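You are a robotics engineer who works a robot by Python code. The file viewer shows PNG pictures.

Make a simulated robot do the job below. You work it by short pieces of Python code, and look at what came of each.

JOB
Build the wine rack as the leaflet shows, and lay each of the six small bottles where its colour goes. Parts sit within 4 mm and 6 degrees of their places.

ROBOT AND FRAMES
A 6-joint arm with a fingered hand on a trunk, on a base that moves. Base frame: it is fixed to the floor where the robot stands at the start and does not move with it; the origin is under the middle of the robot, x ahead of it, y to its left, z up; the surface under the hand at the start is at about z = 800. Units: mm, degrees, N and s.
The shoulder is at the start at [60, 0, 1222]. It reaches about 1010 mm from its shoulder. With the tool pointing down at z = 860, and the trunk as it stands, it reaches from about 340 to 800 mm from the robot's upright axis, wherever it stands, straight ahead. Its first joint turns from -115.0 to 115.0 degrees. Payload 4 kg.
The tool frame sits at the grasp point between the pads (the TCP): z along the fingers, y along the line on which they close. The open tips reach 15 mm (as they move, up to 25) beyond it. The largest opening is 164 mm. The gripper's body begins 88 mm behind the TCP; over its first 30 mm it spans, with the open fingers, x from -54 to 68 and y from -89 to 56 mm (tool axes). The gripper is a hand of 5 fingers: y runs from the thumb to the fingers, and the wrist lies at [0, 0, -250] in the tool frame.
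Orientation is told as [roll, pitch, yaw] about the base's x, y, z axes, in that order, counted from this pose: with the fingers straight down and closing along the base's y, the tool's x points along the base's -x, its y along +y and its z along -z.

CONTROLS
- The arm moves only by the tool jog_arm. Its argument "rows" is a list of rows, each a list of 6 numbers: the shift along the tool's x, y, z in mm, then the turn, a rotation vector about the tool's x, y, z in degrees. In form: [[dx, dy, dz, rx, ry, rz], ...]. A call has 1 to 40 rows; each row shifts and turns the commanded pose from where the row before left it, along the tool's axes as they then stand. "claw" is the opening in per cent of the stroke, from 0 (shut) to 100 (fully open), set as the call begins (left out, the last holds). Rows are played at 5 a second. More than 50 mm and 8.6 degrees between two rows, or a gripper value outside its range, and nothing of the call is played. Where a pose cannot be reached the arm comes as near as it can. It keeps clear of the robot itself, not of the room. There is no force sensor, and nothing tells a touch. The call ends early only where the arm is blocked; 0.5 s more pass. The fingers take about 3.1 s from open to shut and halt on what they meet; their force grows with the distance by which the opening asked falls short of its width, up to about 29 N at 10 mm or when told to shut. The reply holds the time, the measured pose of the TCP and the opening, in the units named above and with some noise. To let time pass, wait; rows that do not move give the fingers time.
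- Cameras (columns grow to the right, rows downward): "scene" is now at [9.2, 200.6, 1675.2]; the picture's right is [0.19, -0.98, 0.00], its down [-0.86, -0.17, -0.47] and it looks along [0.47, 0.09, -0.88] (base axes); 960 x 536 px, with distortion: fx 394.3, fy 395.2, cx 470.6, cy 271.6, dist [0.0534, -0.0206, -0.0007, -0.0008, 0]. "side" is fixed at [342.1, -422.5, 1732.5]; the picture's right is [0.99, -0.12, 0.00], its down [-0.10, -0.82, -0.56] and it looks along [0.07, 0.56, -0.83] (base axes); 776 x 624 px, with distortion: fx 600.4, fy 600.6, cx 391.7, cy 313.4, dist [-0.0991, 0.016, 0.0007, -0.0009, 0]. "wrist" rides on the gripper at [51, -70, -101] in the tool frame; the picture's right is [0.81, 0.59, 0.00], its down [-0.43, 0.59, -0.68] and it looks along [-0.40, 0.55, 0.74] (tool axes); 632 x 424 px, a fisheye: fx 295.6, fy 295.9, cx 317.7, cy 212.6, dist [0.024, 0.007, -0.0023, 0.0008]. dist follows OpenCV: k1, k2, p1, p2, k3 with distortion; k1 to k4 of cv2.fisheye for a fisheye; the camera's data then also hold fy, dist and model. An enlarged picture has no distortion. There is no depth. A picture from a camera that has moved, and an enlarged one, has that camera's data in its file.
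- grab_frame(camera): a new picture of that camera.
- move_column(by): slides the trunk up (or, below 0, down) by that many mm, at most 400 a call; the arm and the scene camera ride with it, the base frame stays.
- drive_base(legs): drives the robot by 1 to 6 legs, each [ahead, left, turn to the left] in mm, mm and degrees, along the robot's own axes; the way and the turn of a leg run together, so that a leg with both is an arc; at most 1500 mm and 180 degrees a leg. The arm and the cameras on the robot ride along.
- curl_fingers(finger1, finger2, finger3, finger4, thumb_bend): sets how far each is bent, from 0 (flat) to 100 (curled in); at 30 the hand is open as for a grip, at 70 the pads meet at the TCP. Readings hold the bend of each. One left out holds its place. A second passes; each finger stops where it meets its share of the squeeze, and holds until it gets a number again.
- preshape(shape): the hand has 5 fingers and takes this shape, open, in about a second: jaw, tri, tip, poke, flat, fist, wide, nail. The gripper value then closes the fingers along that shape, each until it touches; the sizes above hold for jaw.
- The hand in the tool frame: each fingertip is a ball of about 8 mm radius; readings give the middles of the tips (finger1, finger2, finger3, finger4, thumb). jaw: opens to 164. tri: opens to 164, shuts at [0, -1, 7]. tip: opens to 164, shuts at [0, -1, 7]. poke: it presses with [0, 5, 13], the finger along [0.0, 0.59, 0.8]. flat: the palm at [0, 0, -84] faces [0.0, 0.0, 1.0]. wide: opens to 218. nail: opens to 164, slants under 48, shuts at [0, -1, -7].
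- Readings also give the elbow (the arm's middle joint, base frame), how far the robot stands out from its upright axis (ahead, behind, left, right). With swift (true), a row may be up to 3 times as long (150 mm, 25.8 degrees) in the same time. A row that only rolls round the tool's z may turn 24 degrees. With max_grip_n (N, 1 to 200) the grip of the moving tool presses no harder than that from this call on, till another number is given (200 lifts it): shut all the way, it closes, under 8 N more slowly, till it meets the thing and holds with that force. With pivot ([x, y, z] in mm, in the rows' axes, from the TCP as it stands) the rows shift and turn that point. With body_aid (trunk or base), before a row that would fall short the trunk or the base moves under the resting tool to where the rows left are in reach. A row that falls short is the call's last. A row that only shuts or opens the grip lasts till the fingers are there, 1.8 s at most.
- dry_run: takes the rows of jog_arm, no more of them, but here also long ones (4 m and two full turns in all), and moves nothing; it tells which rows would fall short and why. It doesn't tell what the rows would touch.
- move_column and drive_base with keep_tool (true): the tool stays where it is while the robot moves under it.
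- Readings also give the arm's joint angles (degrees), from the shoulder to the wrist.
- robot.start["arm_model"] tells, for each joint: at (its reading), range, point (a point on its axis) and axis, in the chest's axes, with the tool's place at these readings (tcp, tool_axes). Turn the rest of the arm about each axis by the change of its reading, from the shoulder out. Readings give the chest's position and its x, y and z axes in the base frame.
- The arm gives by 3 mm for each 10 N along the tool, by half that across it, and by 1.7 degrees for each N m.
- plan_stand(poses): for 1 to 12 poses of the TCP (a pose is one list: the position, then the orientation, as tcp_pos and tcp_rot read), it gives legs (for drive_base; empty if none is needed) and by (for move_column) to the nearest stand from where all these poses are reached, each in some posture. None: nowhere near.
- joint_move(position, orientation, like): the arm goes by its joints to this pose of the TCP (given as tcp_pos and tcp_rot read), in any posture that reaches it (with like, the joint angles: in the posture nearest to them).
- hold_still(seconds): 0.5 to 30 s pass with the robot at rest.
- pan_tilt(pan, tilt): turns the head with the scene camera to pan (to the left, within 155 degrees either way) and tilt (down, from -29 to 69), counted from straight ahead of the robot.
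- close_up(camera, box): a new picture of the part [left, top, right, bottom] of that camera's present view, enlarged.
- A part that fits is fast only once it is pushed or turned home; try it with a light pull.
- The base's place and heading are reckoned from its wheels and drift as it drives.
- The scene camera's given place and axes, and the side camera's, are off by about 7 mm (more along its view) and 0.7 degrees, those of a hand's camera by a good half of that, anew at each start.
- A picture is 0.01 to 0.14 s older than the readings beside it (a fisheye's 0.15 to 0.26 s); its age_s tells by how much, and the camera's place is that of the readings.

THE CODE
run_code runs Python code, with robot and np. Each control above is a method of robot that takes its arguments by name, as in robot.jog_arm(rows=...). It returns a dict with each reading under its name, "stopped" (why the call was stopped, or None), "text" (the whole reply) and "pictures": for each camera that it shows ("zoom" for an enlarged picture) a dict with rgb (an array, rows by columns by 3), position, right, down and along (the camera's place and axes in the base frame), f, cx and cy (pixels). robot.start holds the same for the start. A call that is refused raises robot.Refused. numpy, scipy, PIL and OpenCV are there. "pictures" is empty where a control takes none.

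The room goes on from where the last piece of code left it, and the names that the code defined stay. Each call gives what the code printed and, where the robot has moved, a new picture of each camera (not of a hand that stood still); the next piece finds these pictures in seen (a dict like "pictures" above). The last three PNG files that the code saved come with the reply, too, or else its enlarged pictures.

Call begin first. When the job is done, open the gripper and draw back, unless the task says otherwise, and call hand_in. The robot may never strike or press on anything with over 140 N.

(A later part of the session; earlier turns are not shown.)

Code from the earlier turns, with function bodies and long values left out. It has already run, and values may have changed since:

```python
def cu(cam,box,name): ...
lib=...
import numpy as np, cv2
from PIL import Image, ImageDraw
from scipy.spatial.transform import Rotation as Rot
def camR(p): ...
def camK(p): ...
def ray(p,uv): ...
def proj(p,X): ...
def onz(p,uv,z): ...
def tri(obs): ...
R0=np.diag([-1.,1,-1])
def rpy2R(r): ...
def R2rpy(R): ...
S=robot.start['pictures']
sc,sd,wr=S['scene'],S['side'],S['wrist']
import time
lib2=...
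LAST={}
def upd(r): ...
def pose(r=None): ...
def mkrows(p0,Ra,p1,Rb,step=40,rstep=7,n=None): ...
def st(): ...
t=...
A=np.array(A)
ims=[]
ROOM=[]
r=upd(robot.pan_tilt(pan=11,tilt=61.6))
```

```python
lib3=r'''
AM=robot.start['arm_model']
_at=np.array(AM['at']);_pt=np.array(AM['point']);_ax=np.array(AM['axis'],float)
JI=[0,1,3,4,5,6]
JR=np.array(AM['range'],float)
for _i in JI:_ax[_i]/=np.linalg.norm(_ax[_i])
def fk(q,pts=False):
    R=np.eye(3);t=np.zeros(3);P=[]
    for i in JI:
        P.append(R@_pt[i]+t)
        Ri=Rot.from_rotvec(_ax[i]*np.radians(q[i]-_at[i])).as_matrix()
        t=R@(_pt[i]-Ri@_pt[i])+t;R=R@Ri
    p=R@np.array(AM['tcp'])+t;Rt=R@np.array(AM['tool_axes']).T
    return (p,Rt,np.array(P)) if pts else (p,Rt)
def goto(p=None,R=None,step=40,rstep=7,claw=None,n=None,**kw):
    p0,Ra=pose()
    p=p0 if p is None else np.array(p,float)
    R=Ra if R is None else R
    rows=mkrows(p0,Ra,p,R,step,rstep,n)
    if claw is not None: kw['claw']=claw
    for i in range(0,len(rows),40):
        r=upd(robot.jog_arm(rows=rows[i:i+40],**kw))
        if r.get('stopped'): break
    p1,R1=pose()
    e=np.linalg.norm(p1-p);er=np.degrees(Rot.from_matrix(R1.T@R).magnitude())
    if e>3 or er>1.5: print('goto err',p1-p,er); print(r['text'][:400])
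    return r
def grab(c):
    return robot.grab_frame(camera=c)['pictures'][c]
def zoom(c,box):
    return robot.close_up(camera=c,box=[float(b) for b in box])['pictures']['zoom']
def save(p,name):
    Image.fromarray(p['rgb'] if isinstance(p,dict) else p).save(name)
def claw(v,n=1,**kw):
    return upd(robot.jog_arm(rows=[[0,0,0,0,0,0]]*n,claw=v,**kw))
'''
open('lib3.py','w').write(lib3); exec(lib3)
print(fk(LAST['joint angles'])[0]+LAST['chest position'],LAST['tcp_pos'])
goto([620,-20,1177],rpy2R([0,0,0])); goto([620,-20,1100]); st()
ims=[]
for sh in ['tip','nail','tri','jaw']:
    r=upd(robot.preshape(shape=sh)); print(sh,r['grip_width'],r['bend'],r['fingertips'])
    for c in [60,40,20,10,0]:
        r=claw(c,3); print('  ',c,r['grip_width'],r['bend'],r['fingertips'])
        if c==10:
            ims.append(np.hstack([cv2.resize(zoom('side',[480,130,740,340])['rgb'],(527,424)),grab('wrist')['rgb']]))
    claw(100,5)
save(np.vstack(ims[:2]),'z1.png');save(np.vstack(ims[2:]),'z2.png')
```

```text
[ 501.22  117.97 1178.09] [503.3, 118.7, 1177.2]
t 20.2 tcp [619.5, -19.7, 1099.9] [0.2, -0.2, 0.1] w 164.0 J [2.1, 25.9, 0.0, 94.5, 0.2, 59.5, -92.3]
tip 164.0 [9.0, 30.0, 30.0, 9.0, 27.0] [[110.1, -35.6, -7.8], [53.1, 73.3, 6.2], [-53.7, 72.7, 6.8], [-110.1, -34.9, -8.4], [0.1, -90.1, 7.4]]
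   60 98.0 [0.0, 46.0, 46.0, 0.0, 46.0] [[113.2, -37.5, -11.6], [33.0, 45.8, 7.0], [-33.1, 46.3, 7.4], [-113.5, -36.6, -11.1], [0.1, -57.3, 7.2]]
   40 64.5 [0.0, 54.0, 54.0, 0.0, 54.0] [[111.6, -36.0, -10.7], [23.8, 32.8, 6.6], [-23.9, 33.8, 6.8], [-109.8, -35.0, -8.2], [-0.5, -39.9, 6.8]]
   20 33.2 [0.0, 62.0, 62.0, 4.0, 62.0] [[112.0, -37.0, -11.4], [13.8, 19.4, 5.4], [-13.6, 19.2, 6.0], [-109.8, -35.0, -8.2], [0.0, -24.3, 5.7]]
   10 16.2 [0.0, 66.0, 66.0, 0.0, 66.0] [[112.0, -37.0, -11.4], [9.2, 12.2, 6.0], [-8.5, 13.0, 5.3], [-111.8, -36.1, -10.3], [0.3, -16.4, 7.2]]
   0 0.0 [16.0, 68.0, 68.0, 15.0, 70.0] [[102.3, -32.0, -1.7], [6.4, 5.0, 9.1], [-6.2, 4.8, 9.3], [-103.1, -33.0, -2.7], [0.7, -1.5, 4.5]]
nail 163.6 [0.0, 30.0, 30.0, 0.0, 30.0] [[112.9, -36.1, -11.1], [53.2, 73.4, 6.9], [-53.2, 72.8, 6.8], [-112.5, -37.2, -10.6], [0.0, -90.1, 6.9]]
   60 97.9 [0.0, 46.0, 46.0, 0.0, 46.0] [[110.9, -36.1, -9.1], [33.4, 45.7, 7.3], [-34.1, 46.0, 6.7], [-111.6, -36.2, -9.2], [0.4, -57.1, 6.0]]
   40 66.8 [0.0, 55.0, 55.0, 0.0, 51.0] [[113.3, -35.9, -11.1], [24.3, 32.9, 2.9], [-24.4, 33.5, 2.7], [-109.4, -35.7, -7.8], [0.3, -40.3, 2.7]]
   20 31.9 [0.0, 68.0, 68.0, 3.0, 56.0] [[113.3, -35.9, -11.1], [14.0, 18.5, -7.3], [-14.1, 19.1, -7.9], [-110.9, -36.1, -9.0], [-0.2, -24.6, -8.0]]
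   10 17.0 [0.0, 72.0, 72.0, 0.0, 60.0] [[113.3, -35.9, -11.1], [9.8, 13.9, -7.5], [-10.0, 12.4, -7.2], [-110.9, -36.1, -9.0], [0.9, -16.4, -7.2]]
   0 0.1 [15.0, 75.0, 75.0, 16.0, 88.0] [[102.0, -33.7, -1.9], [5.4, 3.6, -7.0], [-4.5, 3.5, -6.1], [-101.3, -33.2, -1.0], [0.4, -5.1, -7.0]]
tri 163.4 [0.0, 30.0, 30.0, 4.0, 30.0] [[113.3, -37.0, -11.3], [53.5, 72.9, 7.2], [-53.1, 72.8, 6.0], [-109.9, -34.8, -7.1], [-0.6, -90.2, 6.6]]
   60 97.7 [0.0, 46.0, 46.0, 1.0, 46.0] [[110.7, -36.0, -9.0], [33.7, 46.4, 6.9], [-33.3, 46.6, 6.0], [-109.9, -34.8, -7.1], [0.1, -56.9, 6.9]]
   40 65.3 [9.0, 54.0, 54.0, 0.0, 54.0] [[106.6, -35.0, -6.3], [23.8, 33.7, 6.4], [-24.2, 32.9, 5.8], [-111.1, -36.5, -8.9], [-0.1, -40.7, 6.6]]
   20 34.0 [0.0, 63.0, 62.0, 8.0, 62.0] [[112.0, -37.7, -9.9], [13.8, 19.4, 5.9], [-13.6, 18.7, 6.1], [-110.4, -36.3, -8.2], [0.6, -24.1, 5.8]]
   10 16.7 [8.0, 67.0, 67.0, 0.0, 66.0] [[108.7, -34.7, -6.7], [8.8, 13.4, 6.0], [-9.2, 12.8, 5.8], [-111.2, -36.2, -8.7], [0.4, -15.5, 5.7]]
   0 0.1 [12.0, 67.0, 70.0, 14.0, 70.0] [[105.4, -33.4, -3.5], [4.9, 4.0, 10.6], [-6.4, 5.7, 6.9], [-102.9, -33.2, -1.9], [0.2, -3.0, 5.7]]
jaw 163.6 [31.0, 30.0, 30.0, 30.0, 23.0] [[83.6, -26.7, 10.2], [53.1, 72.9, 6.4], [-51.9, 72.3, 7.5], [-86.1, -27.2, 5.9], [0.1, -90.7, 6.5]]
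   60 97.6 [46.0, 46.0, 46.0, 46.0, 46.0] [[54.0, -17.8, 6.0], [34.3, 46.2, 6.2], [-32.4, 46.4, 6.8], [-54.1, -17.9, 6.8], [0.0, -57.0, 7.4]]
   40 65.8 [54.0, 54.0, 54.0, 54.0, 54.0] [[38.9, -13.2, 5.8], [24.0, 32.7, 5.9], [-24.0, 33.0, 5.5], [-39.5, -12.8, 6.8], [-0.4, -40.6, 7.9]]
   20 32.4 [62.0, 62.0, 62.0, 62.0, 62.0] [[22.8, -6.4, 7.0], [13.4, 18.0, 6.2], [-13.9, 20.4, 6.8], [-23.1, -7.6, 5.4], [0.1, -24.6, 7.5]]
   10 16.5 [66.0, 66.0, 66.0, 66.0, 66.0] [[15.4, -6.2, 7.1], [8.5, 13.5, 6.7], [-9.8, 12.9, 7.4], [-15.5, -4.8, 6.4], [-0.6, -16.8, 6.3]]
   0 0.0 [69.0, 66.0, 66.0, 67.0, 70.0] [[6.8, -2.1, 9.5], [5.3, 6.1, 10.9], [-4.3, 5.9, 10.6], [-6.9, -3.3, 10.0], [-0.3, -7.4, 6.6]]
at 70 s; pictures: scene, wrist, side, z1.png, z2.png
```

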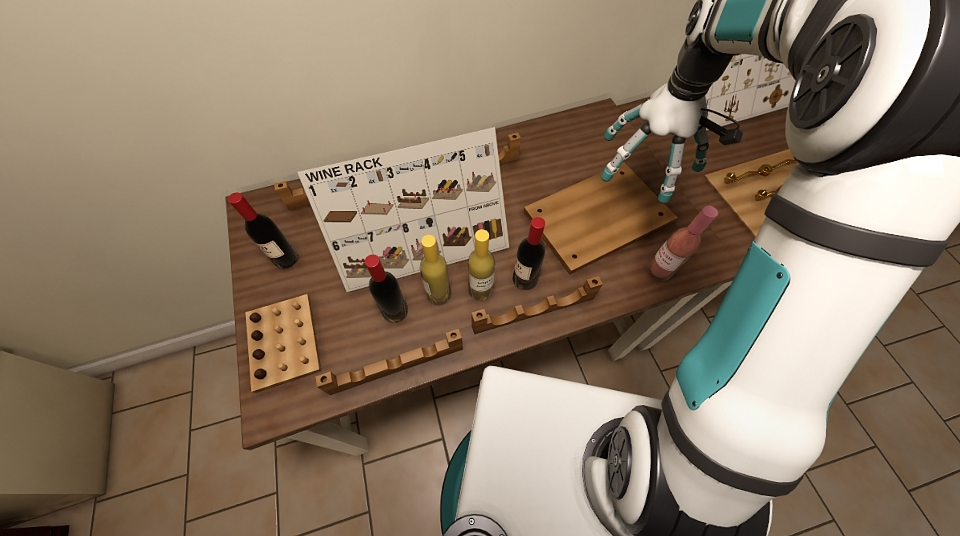

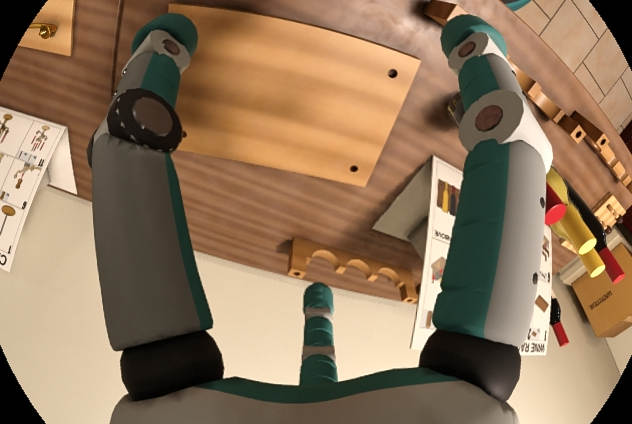

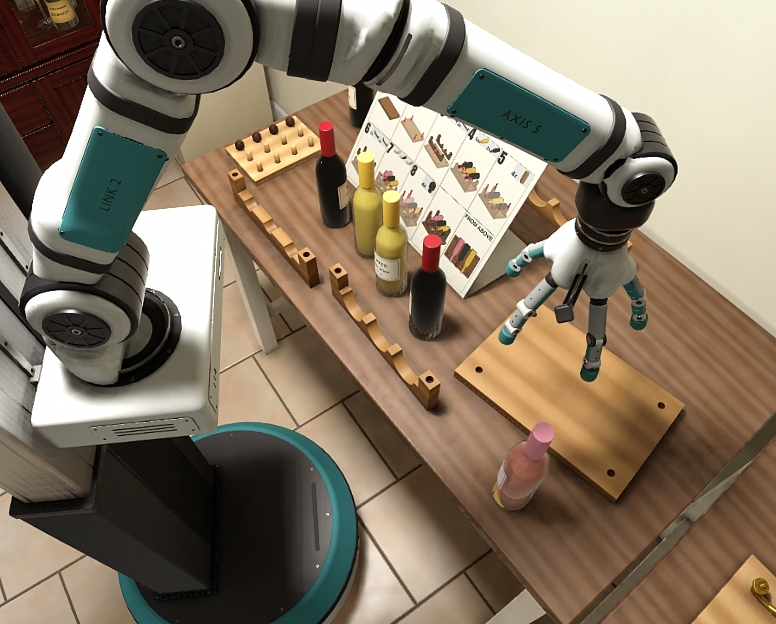

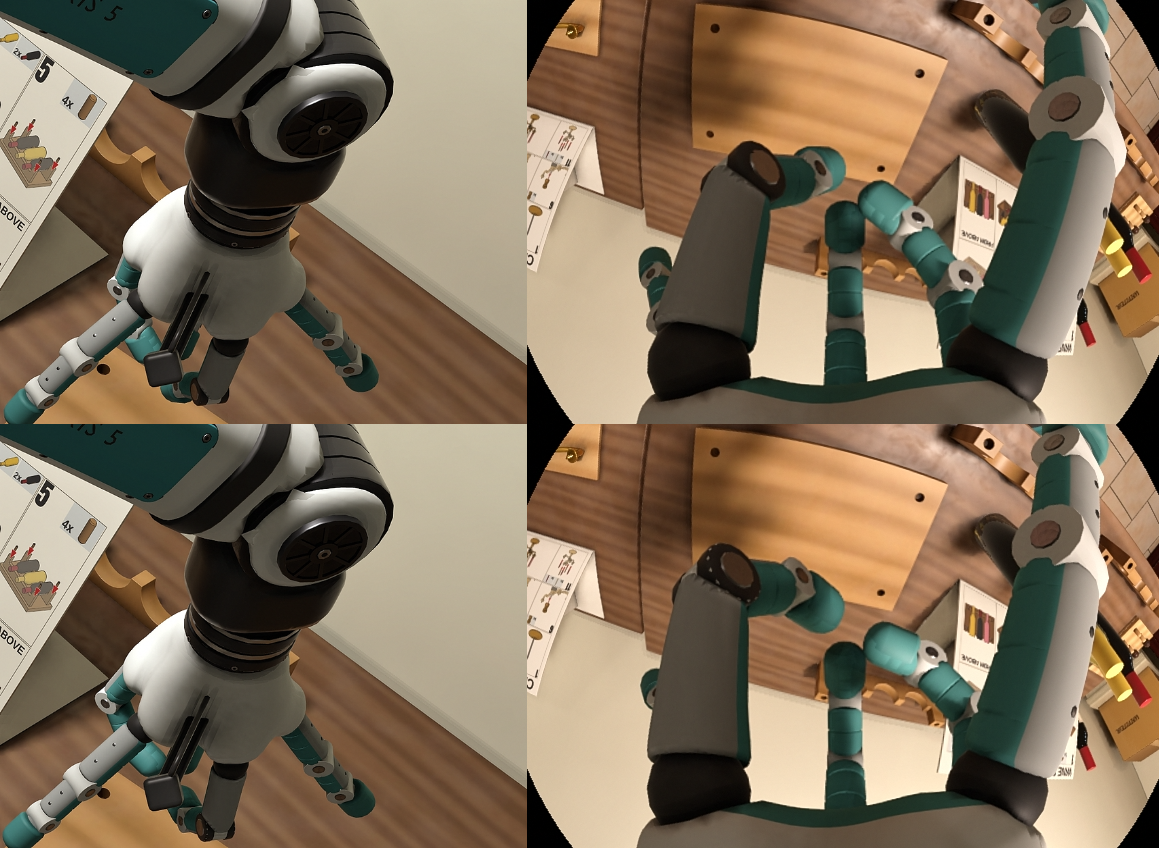

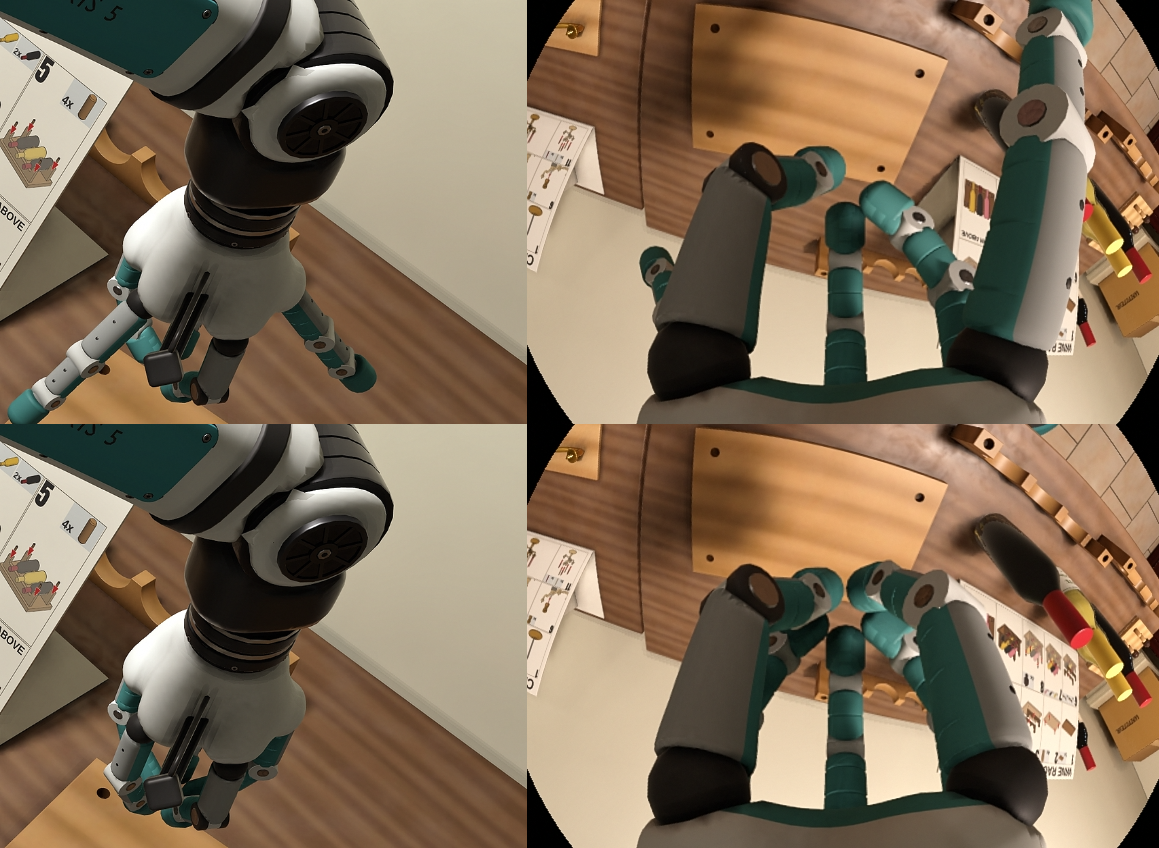

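```python
r=upd(robot.preshape(shape='tri')); claw(30,3)
w=grab('wrist'); print({k:v for k,v in w.items() if k!='rgb'})
z=zoom('wrist',[372,58,412,88]); print({k:v for k,v in z.items() if k!='rgb'},z['rgb'].shape)
z2=zoom('side',[464,358,494,382]); print({k:v for k,v in z2.items() if k!='rgb'},z2['rgb'].shape)
z3=zoom('scene',[554,246,594,266]); print({k:v for k,v in z3.items() if k!='rgb'},z3['rgb'].shape)
save(z,'z1.png');save(z2,'z2.png');save(z3,'z3.png')
```

```text
{'position': array([ 569. ,  -89.5, 1201.4]), 'right': array([-0.81,  0.59,  0.  ]), 'down': array([0.43, 0.59, 0.68]), 'along': array([ 0.4 ,  0.55, -0.73]), 'f': 295.6, 'cx': 317.7, 'cy': 212.6, 'fy': 295.9, 'dist': array([ 0.02,  0.01, -0.  ,  0.  ]), 'model': 'fisheye', 'age_s': 0.153}
{'position': array([ 569. ,  -89.5, 1201.4]), 'right': array([-0.81,  0.59,  0.  ]), 'down': array([0.43, 0.59, 0.68]), 'along': array([ 0.4 ,  0.55, -0.73]), 'f': 2357.6, 'cx': -342.0, 'cy': 1545.1, 'age_s': 0.153} (632, 632, 3)
{'position': array([ 342.1, -422.5, 1732.5]), 'right': array([ 0.99, -0.12,  0.  ]), 'down': array([-0.1 , -0.82, -0.56]), 'along': array([ 0.07,  0.56, -0.83]), 'f': 8858.3, 'cx': -904.4, 'cy': -523.4, 'age_s': 0.127} (628, 776, 3)
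{'position': array([  10.2,  199.8, 1675.3]), 'right': array([ 0.19, -0.98,  0.  ]), 'down': array([-0.86, -0.17, -0.47]), 'along': array([ 0.47,  0.09, -0.88]), 'f': 6299.0, 'cx': -1166.8, 'cy': 516.4, 'age_s': 0.109} (538, 960, 3)
at 74 s; pictures: scene, wrist, side, z1.png, z2.png, z3.png
```

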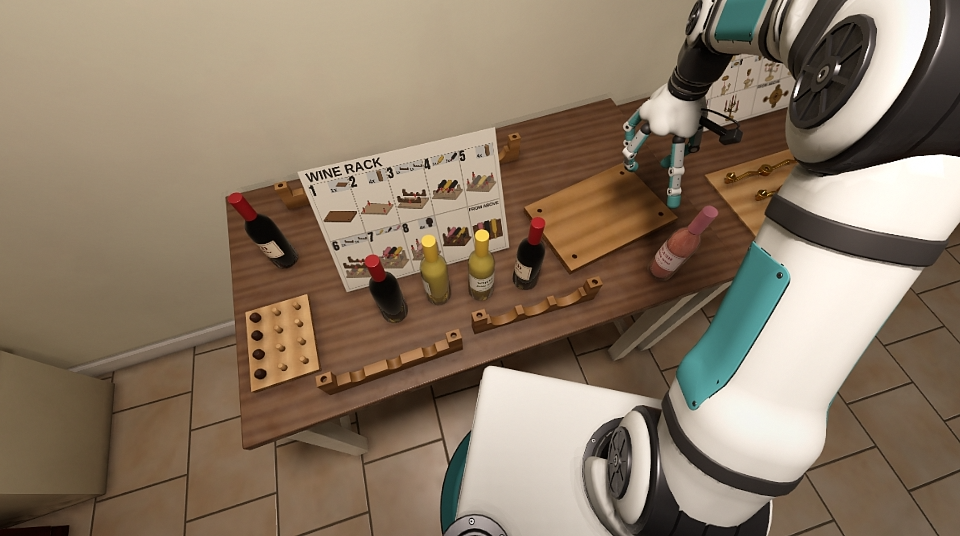

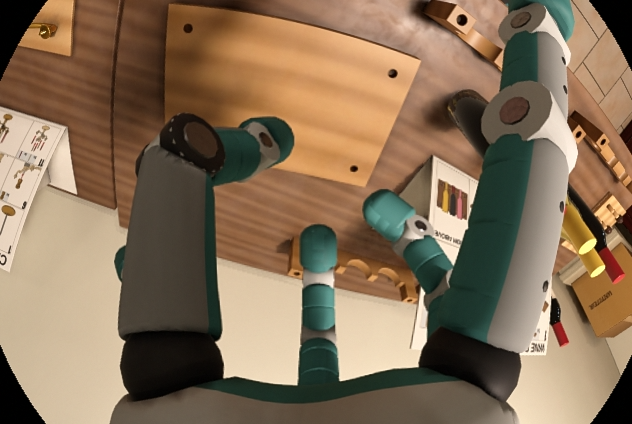

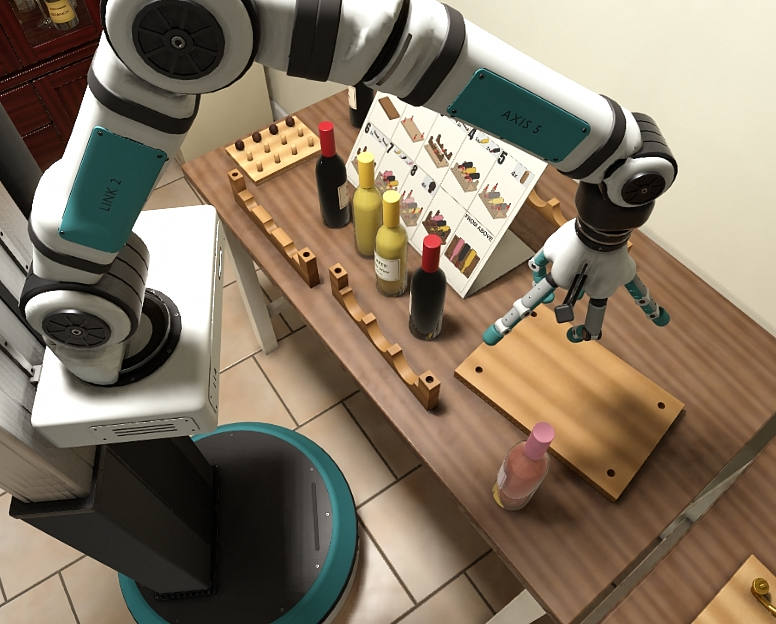

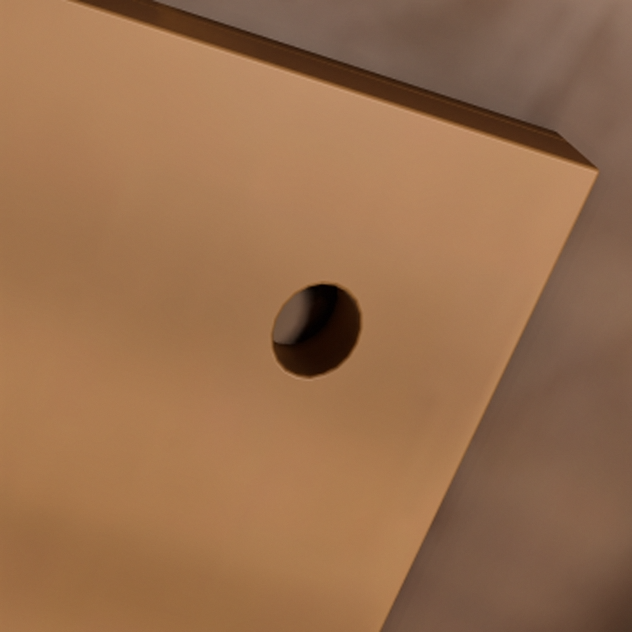

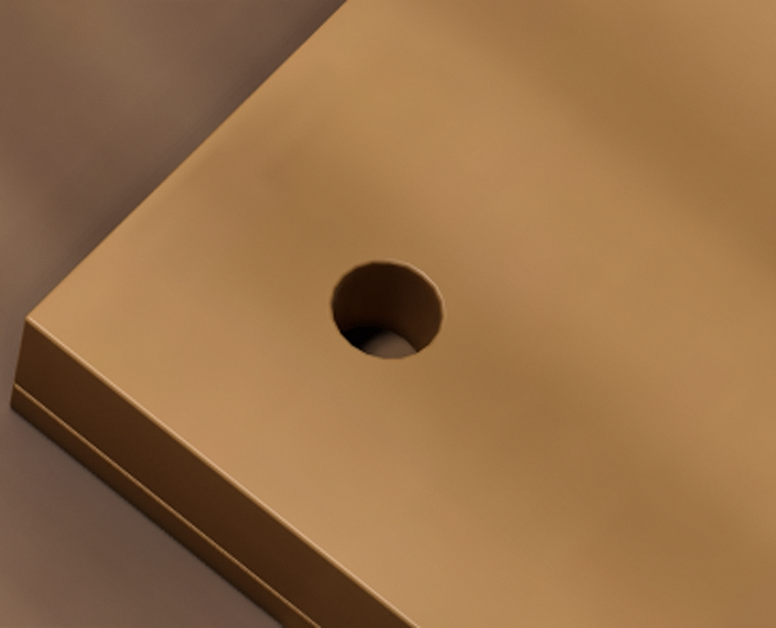

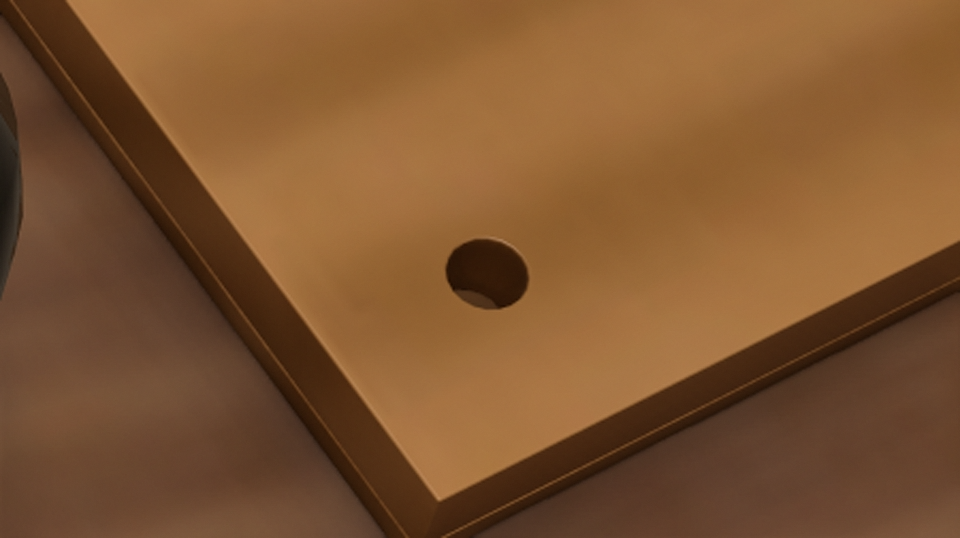

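```python
lib4=r'''
from scipy.ndimage import map_coordinates, gaussian_filter
from scipy.optimize import least_squares
def meta(p): return {k:v for k,v in p.items() if k!='rgb'}
def rectify(p,C,half=20,res=0.1,ex=(1,0,0),ey=(0,1,0)):
    n=int(round(half/res));g=np.arange(-n,n+1)*res
    a,b=np.meshgrid(g,g)
    X=np.array(C,float)+a[...,None]*np.array(ex,float)+b[...,None]*np.array(ey,float)
    uv=proj(p,X.reshape(-1,3)).reshape(a.shape+(2,)).astype(np.float32)
    return cv2.remap(p['rgb'],uv[...,0],uv[...,1],cv2.INTER_LINEAR)
def fitcirc(P):
    A=np.c_[2*P,np.ones(len(P))];s=np.linalg.lstsq(A,(P**2).sum(1),rcond=None)[0]
    return s[:2],np.sqrt(s[2]+s[:2]@s[:2])
def findhole(p,C,rad=6.4,half=24,res=0.15,dbg=None):
    im=rectify(p,C,half,res);g=im.astype(np.float32);g=g[...,0]*0.7+g[...,1]*0.3
    n=(len(g)-1)//2;k=int((rad+2.5)/res);yy,xx=np.mgrid[-k:k+1,-k:k+1]*res;rr=np.hypot(xx,yy)
    inn=((rr<rad-0.3)&(rr>rad-2.2)).astype(np.float32);out=((rr>rad+0.3)&(rr<rad+2.2)).astype(np.float32)
    lg=np.log(g+15)
    sc=cv2.filter2D(lg,-1,out/out.sum()-inn/inn.sum())
    sc[:k]=sc[-k:]=-9;sc[:,:k]=sc[:,-k:]=-9
    j,i=np.unravel_index(sc.argmax(),sc.shape);c=np.array([i-n,j-n])*res
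    gs=gaussian_filter(g,1.0)
    for it in range(2):
        th=np.linspace(0,2*np.pi,72,endpoint=False);rs=np.arange(rad-1.4,rad+1.4,0.04)
        U=np.c_[np.cos(th),np.sin(th)]
        Q=c+U[:,None,:]*rs[None,:,None]
        pr=map_coordinates(gs,[Q[...,1]/res+n,Q[...,0]/res+n],order=1)
        d=np.gradient(gaussian_filter(pr,(0,2)),axis=1);m=d.argmax(1)
        P=c+U*rs[m][:,None];ok=(m>1)&(m<len(rs)-2)&(d.max(1)>0.15)
        if ok.sum()<25: return None
        for _ in range(3):
            c,r=fitcirc(P[ok]);e=np.linalg.norm(P-c,axis=1)-r
            ok=ok&(abs(e)<max(0.12,2.2*e[ok].std()))
    X=np.array(C,float)+[c[0],c[1],0]
    if dbg is not None:
        im=im.copy();cv2.circle(im,tuple(int(round(v)) for v in c/res+n),int(round(r/res)),(0,255,0),1);dbg.append(cv2.resize(im,(160,160)))
    return dict(X=X,uv=proj(p,X),r=r,rms=float(e[ok].std()),n=int(ok.sum()),score=float(sc.max()))
def tile(ims,cols=6):
    h=max(i.shape[0] for i in ims);w=max(i.shape[1] for i in ims);rows=(len(ims)+cols-1)//cols
    T=np.zeros((rows*h,min(cols,len(ims))*w,3),np.uint8)
    for k,i in enumerate(ims):T[k//cols*h:k//cols*h+i.shape[0],k%cols*w:k%cols*w+i.shape[1]]=i
    return T
def zoomat(cam,full,X,half=30,minpx=None):
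    X=np.array(X,float);uv=proj(full,X);H,W=full['rgb'].shape[:2]
    d=np.linalg.norm(X-full['position'])
    if (X-full['position'])@full['along']<0.3*d or not(6<uv[0]<W-6 and 6<uv[1]<H-6): return None
    h=max(half/d*full['f'],minpx or 16)
    hw=h*(1 if cam=='wrist' else W/H)
    return zoom(cam,[max(0,uv[0]-hw),max(0,uv[1]-h),min(W,uv[0]+hw),min(H,uv[1]+h)])
'''
open('lib4.py','w').write(lib4); exec(lib4)
LM={'FL':[546.5,45.9,840],'BL':[667.9,145.5,840],'FR':[711.7,-161.6,840],'BR':[833,-62,840],
    'B1L':[325,244,893],'B1R':[454.5,8.6,893],'N1L':[138,513,893],'N1R':[275,287,893],'B2R':[853.5,241.5,893]}
dbg=[]
for cam in ['side','scene','wrist']:
    full=grab(cam)
    for k,X in LM.items():
        z=zoomat(cam,full,X,40)
        if z is None: continue
        h=findhole(z,X,half=30,dbg=dbg)
        print(cam,k,None if h is None else (h['X'],round(h['r'],2),round(h['rms'],2),h['n'],round(h['score'],2)))
save(tile(dbg),'z1.png')
```

```text
side FL (array([549.49,  48.18, 840.  ]), np.float64(6.3), 0.04, 71, 1.15)
side BL (array([671.4 , 148.14, 840.  ]), np.float64(6.26), 0.03, 52, 0.79)
side FR (array([ 717.57, -157.65,  840.  ]), np.float64(6.28), 0.05, 69, 0.84)
side BR (array([839.37, -57.92, 840.  ]), np.float64(6.27), 0.04, 71, 0.9)
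side B1L (array([328.92, 248.71, 893.  ]), np.float64(6.37), 0.04, 62, 1.23)
side B1R (array([456.33,  12.72, 893.  ]), np.float64(6.44), 0.08, 69, 1.2)
side N1L (array([138.06, 524.75, 893.  ]), np.float64(6.33), 0.04, 62, 1.1)
side N1R (array([274.46, 293.17, 893.  ]), np.float64(6.35), 0.04, 62, 1.32)
side B2R (array([847.96, 242.89, 893.  ]), np.float64(6.64), 0.57, 40, 0.45)
scene FL (array([542.03,  42.76, 840.  ]), np.float64(6.3), 0.05, 72, 0.89)
scene BL (array([664.  , 141.43, 840.  ]), np.float64(6.26), 0.04, 72, 0.97)
scene FR (array([ 710.6 , -165.45,  840.  ]), np.float64(6.29), 0.05, 72, 0.71)
scene BR (array([832.7 , -66.24, 840.  ]), np.float64(6.28), 0.04, 72, 0.77)
scene B1L (array([324.64, 240.97, 893.  ]), np.float64(6.5), 0.07, 69, 0.73)
scene B1R (array([451.19,   4.44, 893.  ]), np.float64(6.44), 0.08, 71, 0.81)
scene N1L (array([136.8, 515.3, 893. ]), np.float64(6.39), 0.04, 65, 0.76)
scene N1R (array([270.72, 285.56, 893.  ]), np.float64(6.51), 0.05, 65, 0.75)
scene B2R (array([858.71, 240.64, 893.  ]), np.float64(6.29), 0.07, 72, 0.84)
wrist FL (array([552.48,  46.51, 840.  ]), np.float64(6.13), 0.08, 72, 1.07)
wrist BL (array([669.94, 141.97, 840.  ]), np.float64(6.02), 0.04, 72, 1.08)
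wrist FR (array([ 714.92, -152.18,  840.  ]), np.float64(6.06), 0.04, 66, 0.7)
wrist BR None
wrist B1L (array([337.71, 239.45, 893.  ]), np.float64(6.15), 0.06, 66, 1.3)
wrist B1R (array([460.29,  11.63, 893.  ]), np.float64(6.35), 0.15, 72, 1.49)
wrist N1R (array([285.13, 282.39, 893.  ]), np.float64(6.16), 0.05, 63, 1.37)
wrist B2R (array([854.4 , 241.24, 893.  ]), np.float64(6.02), 0.09, 72, 0.92)
at 74 s; pictures: z1.png
```

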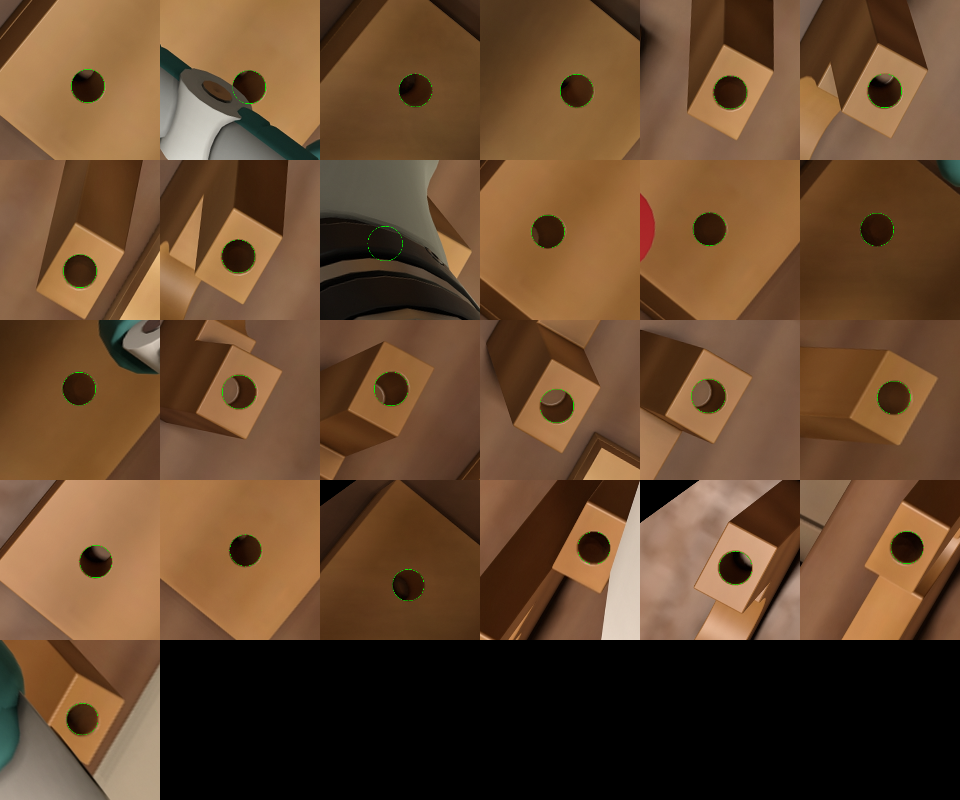

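```python
for n,a,b in [('leaf TL',(299.5,169),(398,46)),('leaf TR',(495,127.5),(548,162)),('leaf BR',(509,247),(465,295)),('red3 top',(237,198),(358,30)),('table FL',(244,448),(183,164))]:
    print(n,*tri([(sc,a),(sd,b)]))
zt=818
print('leaf BL',onz(sc,(347,290),zt),'leaf back R',onz(sd,(536,253),zt))
print('table BL',onz(sc,(225,195),zt),'BR',onz(sc,(612,99),zt),'FR',onz(sc,(745,275),zt),'FL',onz(sc,(244,448),zt))
print('tray',onz(sc,[(246,312),(309,294),(319,367),(253,388)],835))
print('legs',onz(sc,[(362,453),(614,359)],0),onz(sd,[(270,352)],0))
print('chest',tri([(sc,(487,366)),(sd,(213,206))]))
print('rail back L',onz(sc,(282,186),888))
```

```text
leaf TL [ 484.34  634.07 1082.35] [2.5, 2.5]
leaf TR [ 680.53  278.21 1078.09] [4.5, 4.5]
leaf BR [552.33 207.96 827.79] [7.38, 7.38]
red3 top [ 413.99  744.08 1055.77] [5.03, 5.03]
table FL [ -1.14 645.87 827.45] [5.66, 5.66]
leaf BL [356.55 568.42 818.  ] leaf back R [722.43 305.12 818.  ]
table BL [565.09 981.13 818.  ] BR [1155.36  -34.57  818.  ] FR [ 578.99 -364.38  818.  ] FL [ -6.14 647.52 818.  ]
tray [[254.7  763.6  835.  ]
 [323.3  643.45 835.  ]
 [166.54 557.66 835.  ]
 [101.38 673.02 835.  ]]
legs [[  42.47  628.34    0.  ]
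 [ 594.98 -313.25    0.  ]] [ 62.57 643.76   0.  ]
chest (array([ 161.25,  206.54, 1118.48]), [2.54, 2.54])
rail back L [574.43 794.11 888.  ]
at 74 s; pictures: none, as the robot has not moved
```

```python
LM={'FL':[548,45,832],'BL':[669,144,832],'FR':[715,-158,832],'BR':[836,-60,832],
    'B1L':[329,244,888],'B1R':[456,9,888],'N1L':[138,520,888],'N1R':[275,289,888],'B2R':[856,242,888]}
CAL=[]
def observe(cam,keys=None,dbg=None,half=26):
    full=grab(cam);obs={}
    for k,X in LM.items():
        if keys and k not in keys: continue
        z=zoomat(cam,full,X,36)
        if z is None: continue
        v=np.array(X)-full['position']
        if -v[2]/np.linalg.norm(v)<0.42: continue
        h=findhole(z,X,half=half,dbg=dbg)
        if h and h['rms']<0.12 and h['n']>=55 and 5.7<h['r']<6.9 and h['score']>0.4:
            obs[k]=np.array([(h['uv'][0]-z['cx'])/z['f'],(h['uv'][1]-z['cy'])/z['f'],1.0])
    d=dict(cam=cam,pos=np.array(full['position']),R=camR(full),obs=obs,tcp=pose(),J=LAST['joint angles'],head=LAST['head pan, tilt'],robot=LAST['robot x, y, heading'])
    return d
claw(100,3)
t=time.time()
views=[([620,-20,1130],[0,0,0]),([620,-20,1130],[0,0,60]),([640,-20,1130],[0,0,-60]),([660,0,1130],[0,0,-120]),([660,0,1130],[0,0,-180]),([660,0,1130],[0,0,-235])]
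for p_,r_ in views:
    goto(p_,rpy2R(r_),rstep=8)
    robot.hold_still(seconds=0.5); upd(robot.hold_still(seconds=0.5))
    d=observe('wrist');CAL.append(d);st();print(list(d['obs']))
print(time.time()-t)
```

```text
t 78.1 tcp [619.6, -19.6, 1129.8] [0.0, 0.4, 0.0] w 163.9 J [2.1, 24.2, 0.0, 92.4, 0.0, 63.6, -92.2]
['FL', 'BL', 'B2R']
t 81.4 tcp [619.1, -20.1, 1130.1] [-0.6, -0.3, 60.0] w 163.9 J [2.1, 23.6, 0.0, 93.3, 0.0, 62.5, -152.1]
['FL', 'BL', 'B1L', 'B1R', 'N1R']
t 85.8 tcp [640.2, -20.2, 1131.6] [-0.4, -0.1, -60.0] w 163.9 J [2.0, 27.4, 0.0, 87.6, -0.3, 65.3, -31.9]
['BL', 'FR', 'BR']
t 89.0 tcp [659.0, 0.6, 1128.5] [0.0, 0.0, -120.0] w 163.9 J [0.1, 30.2, 0.0, 83.5, 0.1, 66.2, 29.9]
['FR', 'BR']
t 92.1 tcp [661.3, 0.5, 1129.1] [-0.1, 0.0, 179.9] w 163.9 J [0.2, 30.4, 0.0, 83.0, 0.3, 66.6, 89.7]
['FL', 'FR', 'BR', 'B1R', 'N1R']
t 94.8 tcp [660.2, -1.0, 1131.9] [-0.2, 0.0, 125.2] w 163.9 J [0.2, 30.1, 0.0, 83.4, 0.1, 66.3, 144.6]
['FL', 'BL', 'FR', 'B1R']
48.029072761535645
at 95 s; pictures: scene, wrist, side, 164_zoom.png, 165_zoom.png, 166_zoom.png
```

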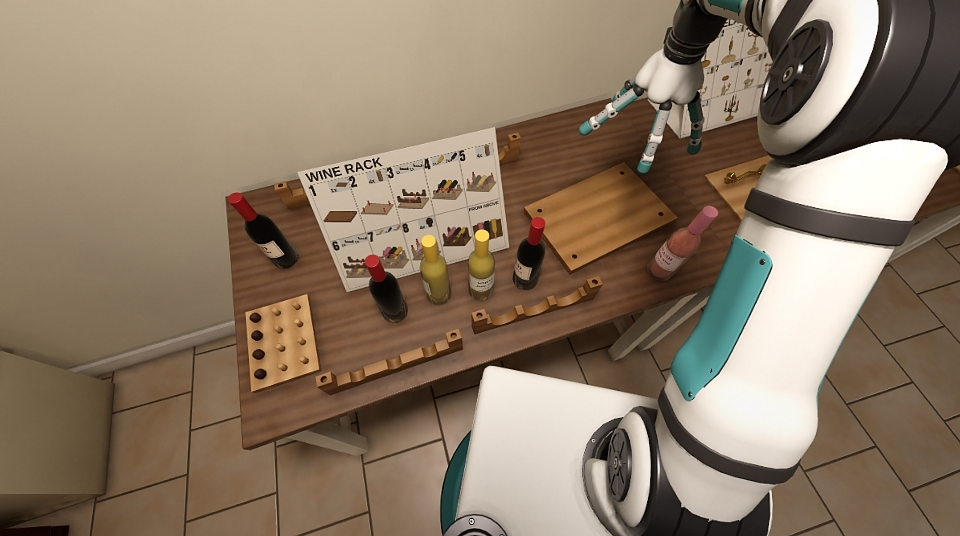

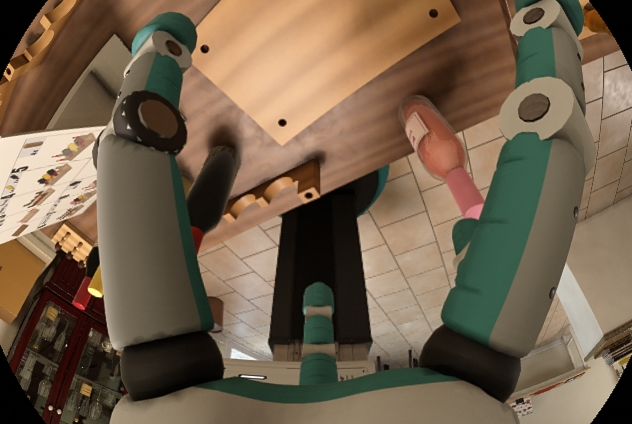

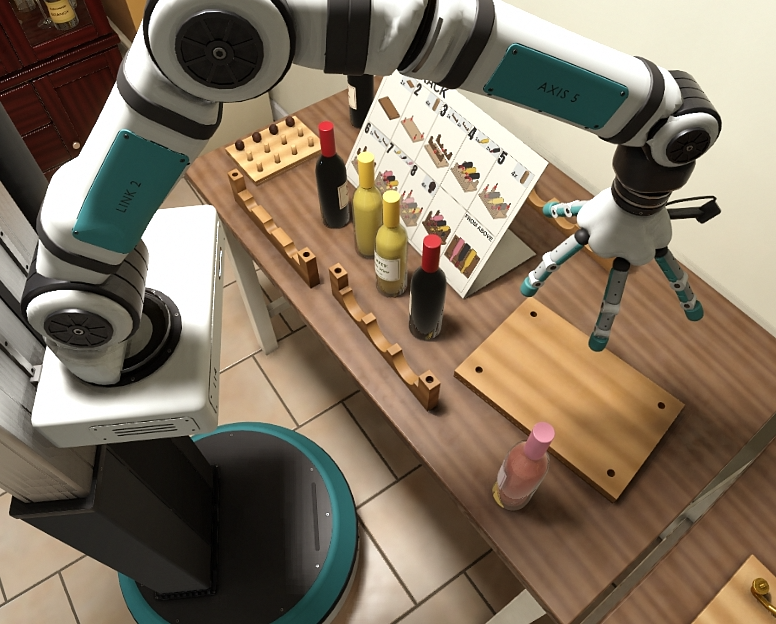

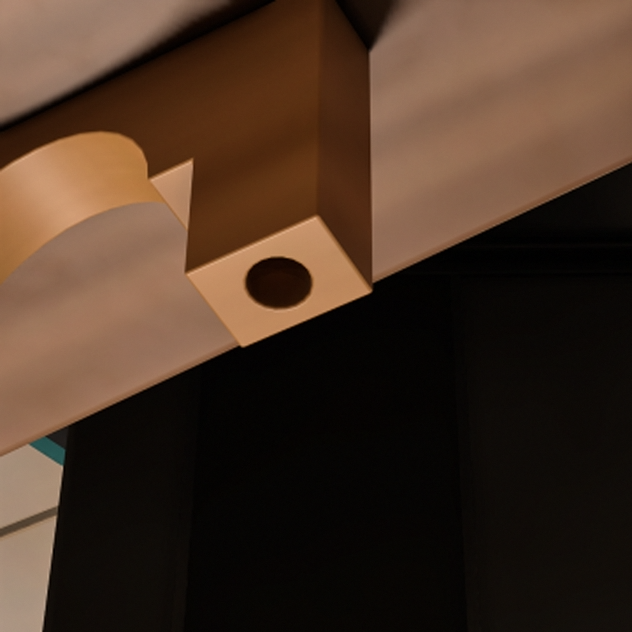

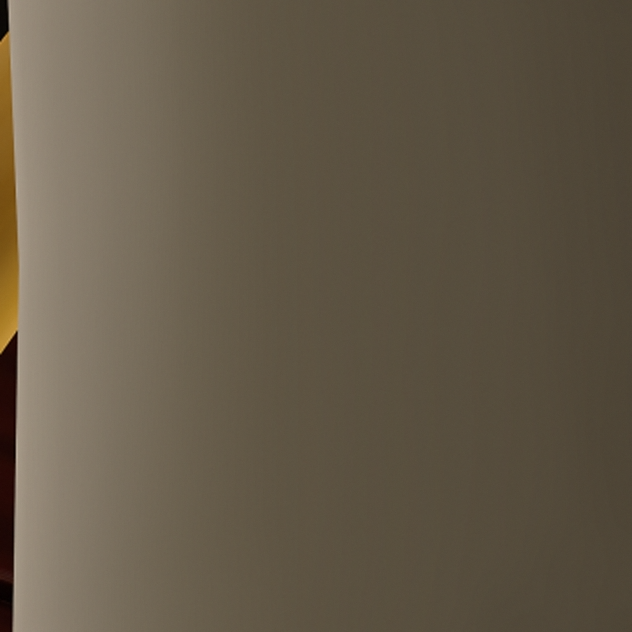

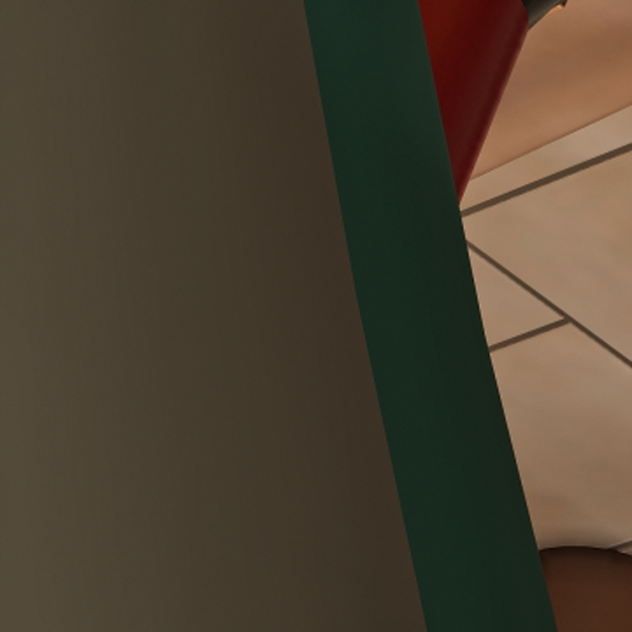

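```python
def tiny(): save(np.zeros((8,8,3),np.uint8),'t.png')
def toolR(yaw,tilt=0,toward=0):
    # tool z leans by tilt degrees toward azimuth 'toward'
    a=np.radians(toward); ax=np.array([np.sin(a),-np.cos(a),0])
    return Rot.from_rotvec(ax*np.radians(tilt)).as_matrix()@rpy2R([0,0,yaw])
print(toolR(0,20,0)[:,2])
views=[([690,0,1000],toolR(-235)),([690,0,930],toolR(-235)),([690,0,980],toolR(-200,20,20)),([700,-10,960],toolR(-160,15,90)),([690,0,940],toolR(-130)),([690,0,1000],toolR(-90,20,0)),
       ([690,0,940],toolR(-50)),([690,0,1000],toolR(-20,20,-120)),([690,0,950],toolR(20)),([690,0,1020],toolR(30,22,-60)),([690,0,930],toolR(60)),([690,0,1050],toolR(60,25,0))]
for p_,R_ in views:
    goto(p_,R_,rstep=8,step=30)
    upd(robot.hold_still(seconds=0.5))
    d=observe('wrist');CAL.append(d);st();print(list(d['obs']))
tiny()
```

```text
[ 0.34  0.   -0.94]
t 96.9 tcp [688.4, -0.1, 999.4] [-0.2, 0.0, 125.2] w 163.9 J [0.1, 43.6, 0.0, 81.2, 0.1, 55.0, 144.7]
['FL', 'FR', 'B1R']
t 98.5 tcp [690.7, -0.8, 929.8] [0.4, -0.1, 124.9] w 163.9 J [0.0, 50.5, 0.0, 80.4, -0.1, 49.3, 145.2]
['FL']
t 100.6 tcp [690.1, -0.1, 980.0] [-12.9, 15.1, 158.2] w 163.9 J [3.0, 36.5, 0.0, 99.8, 17.0, 26.2, 92.9]
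['FL', 'FR', 'BR']
t 102.6 tcp [699.5, -10.0, 958.6] [-14.5, 5.2, -160.7] w 163.9 J [6.8, 50.3, 0.0, 77.1, 18.7, 55.8, 52.2]
['FR', 'BR', 'B1R']
t 104.6 tcp [690.1, 0.9, 942.0] [0.0, 0.2, -130.2] w 163.9 J [0.1, 49.1, 0.0, 80.8, 0.3, 49.9, 39.9]
['FR', 'B1R']
t 106.8 tcp [689.4, 0.1, 1000.2] [20.3, -0.5, -89.7] w 163.9 J [-0.1, 33.6, 0.0, 101.4, -0.8, 24.7, 0.5]
['FR', 'BR']
t 109.0 tcp [689.8, 0.0, 939.5] [-0.1, 0.2, -50.1] w 163.9 J [0.2, 49.6, 0.0, 80.5, 0.3, 49.9, -40.3]
[]
t 111.0 tcp [689.0, 0.8, 999.7] [-19.2, 3.5, -20.8] w 163.9 J [-6.1, 52.6, 0.0, 67.3, -16.3, 72.6, -57.2]
['FL', 'BL', 'FR', 'BR']
t 113.1 tcp [690.8, -1.5, 950.9] [-0.3, 0.1, 20.2] w 163.9 J [0.1, 48.5, 0.0, 80.5, -0.4, 50.9, -110.0]
['FL', 'BL', 'B1R']
t 114.6 tcp [689.3, -0.3, 1019.8] [-21.9, 0.0, 29.9] w 163.9 J [-7.8, 37.9, 0.0, 91.0, -28.5, 46.1, -93.0]
['FL', 'BL', 'BR', 'B1L', 'N1R', 'B2R']
t 116.4 tcp [690.8, 1.4, 930.1] [0.2, 0.0, 60.1] w 163.9 J [0.0, 50.8, 0.0, 79.8, 0.1, 49.4, -150.1]
['FL', 'BL']
t 118.2 tcp [688.6, 0.8, 1049.2] [-21.9, -11.9, 62.4] w 163.9 J [0.0, 27.2, 0.0, 104.8, -0.7, 23.1, -149.5]
['FL', 'BL', 'B2R']
at 118 s; pictures: scene, wrist, side, t.png
```

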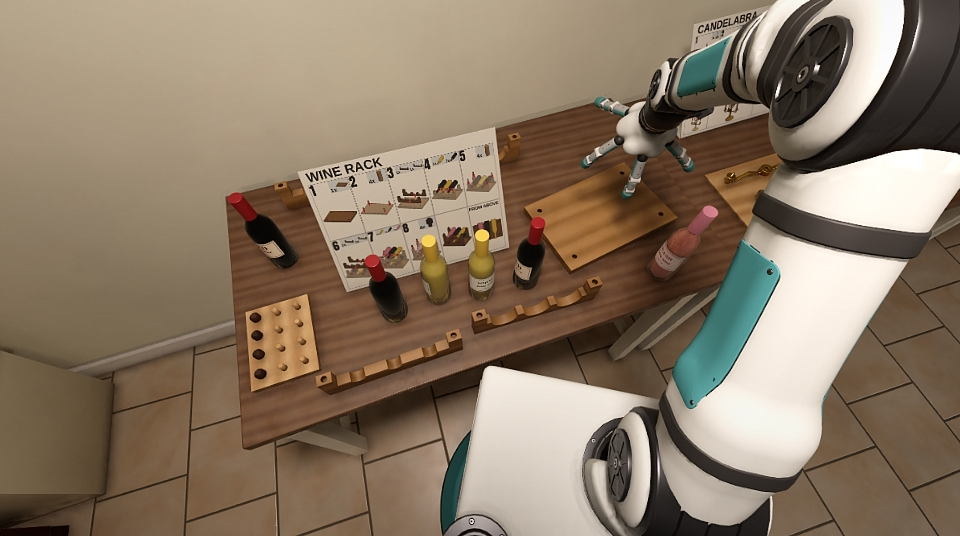

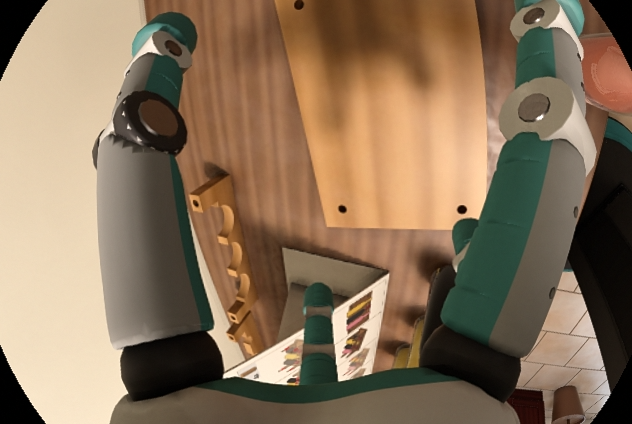

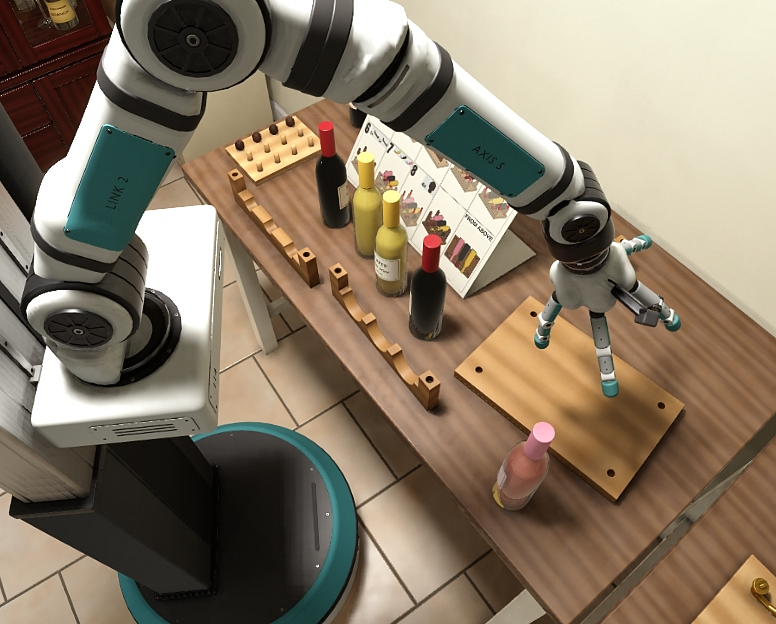

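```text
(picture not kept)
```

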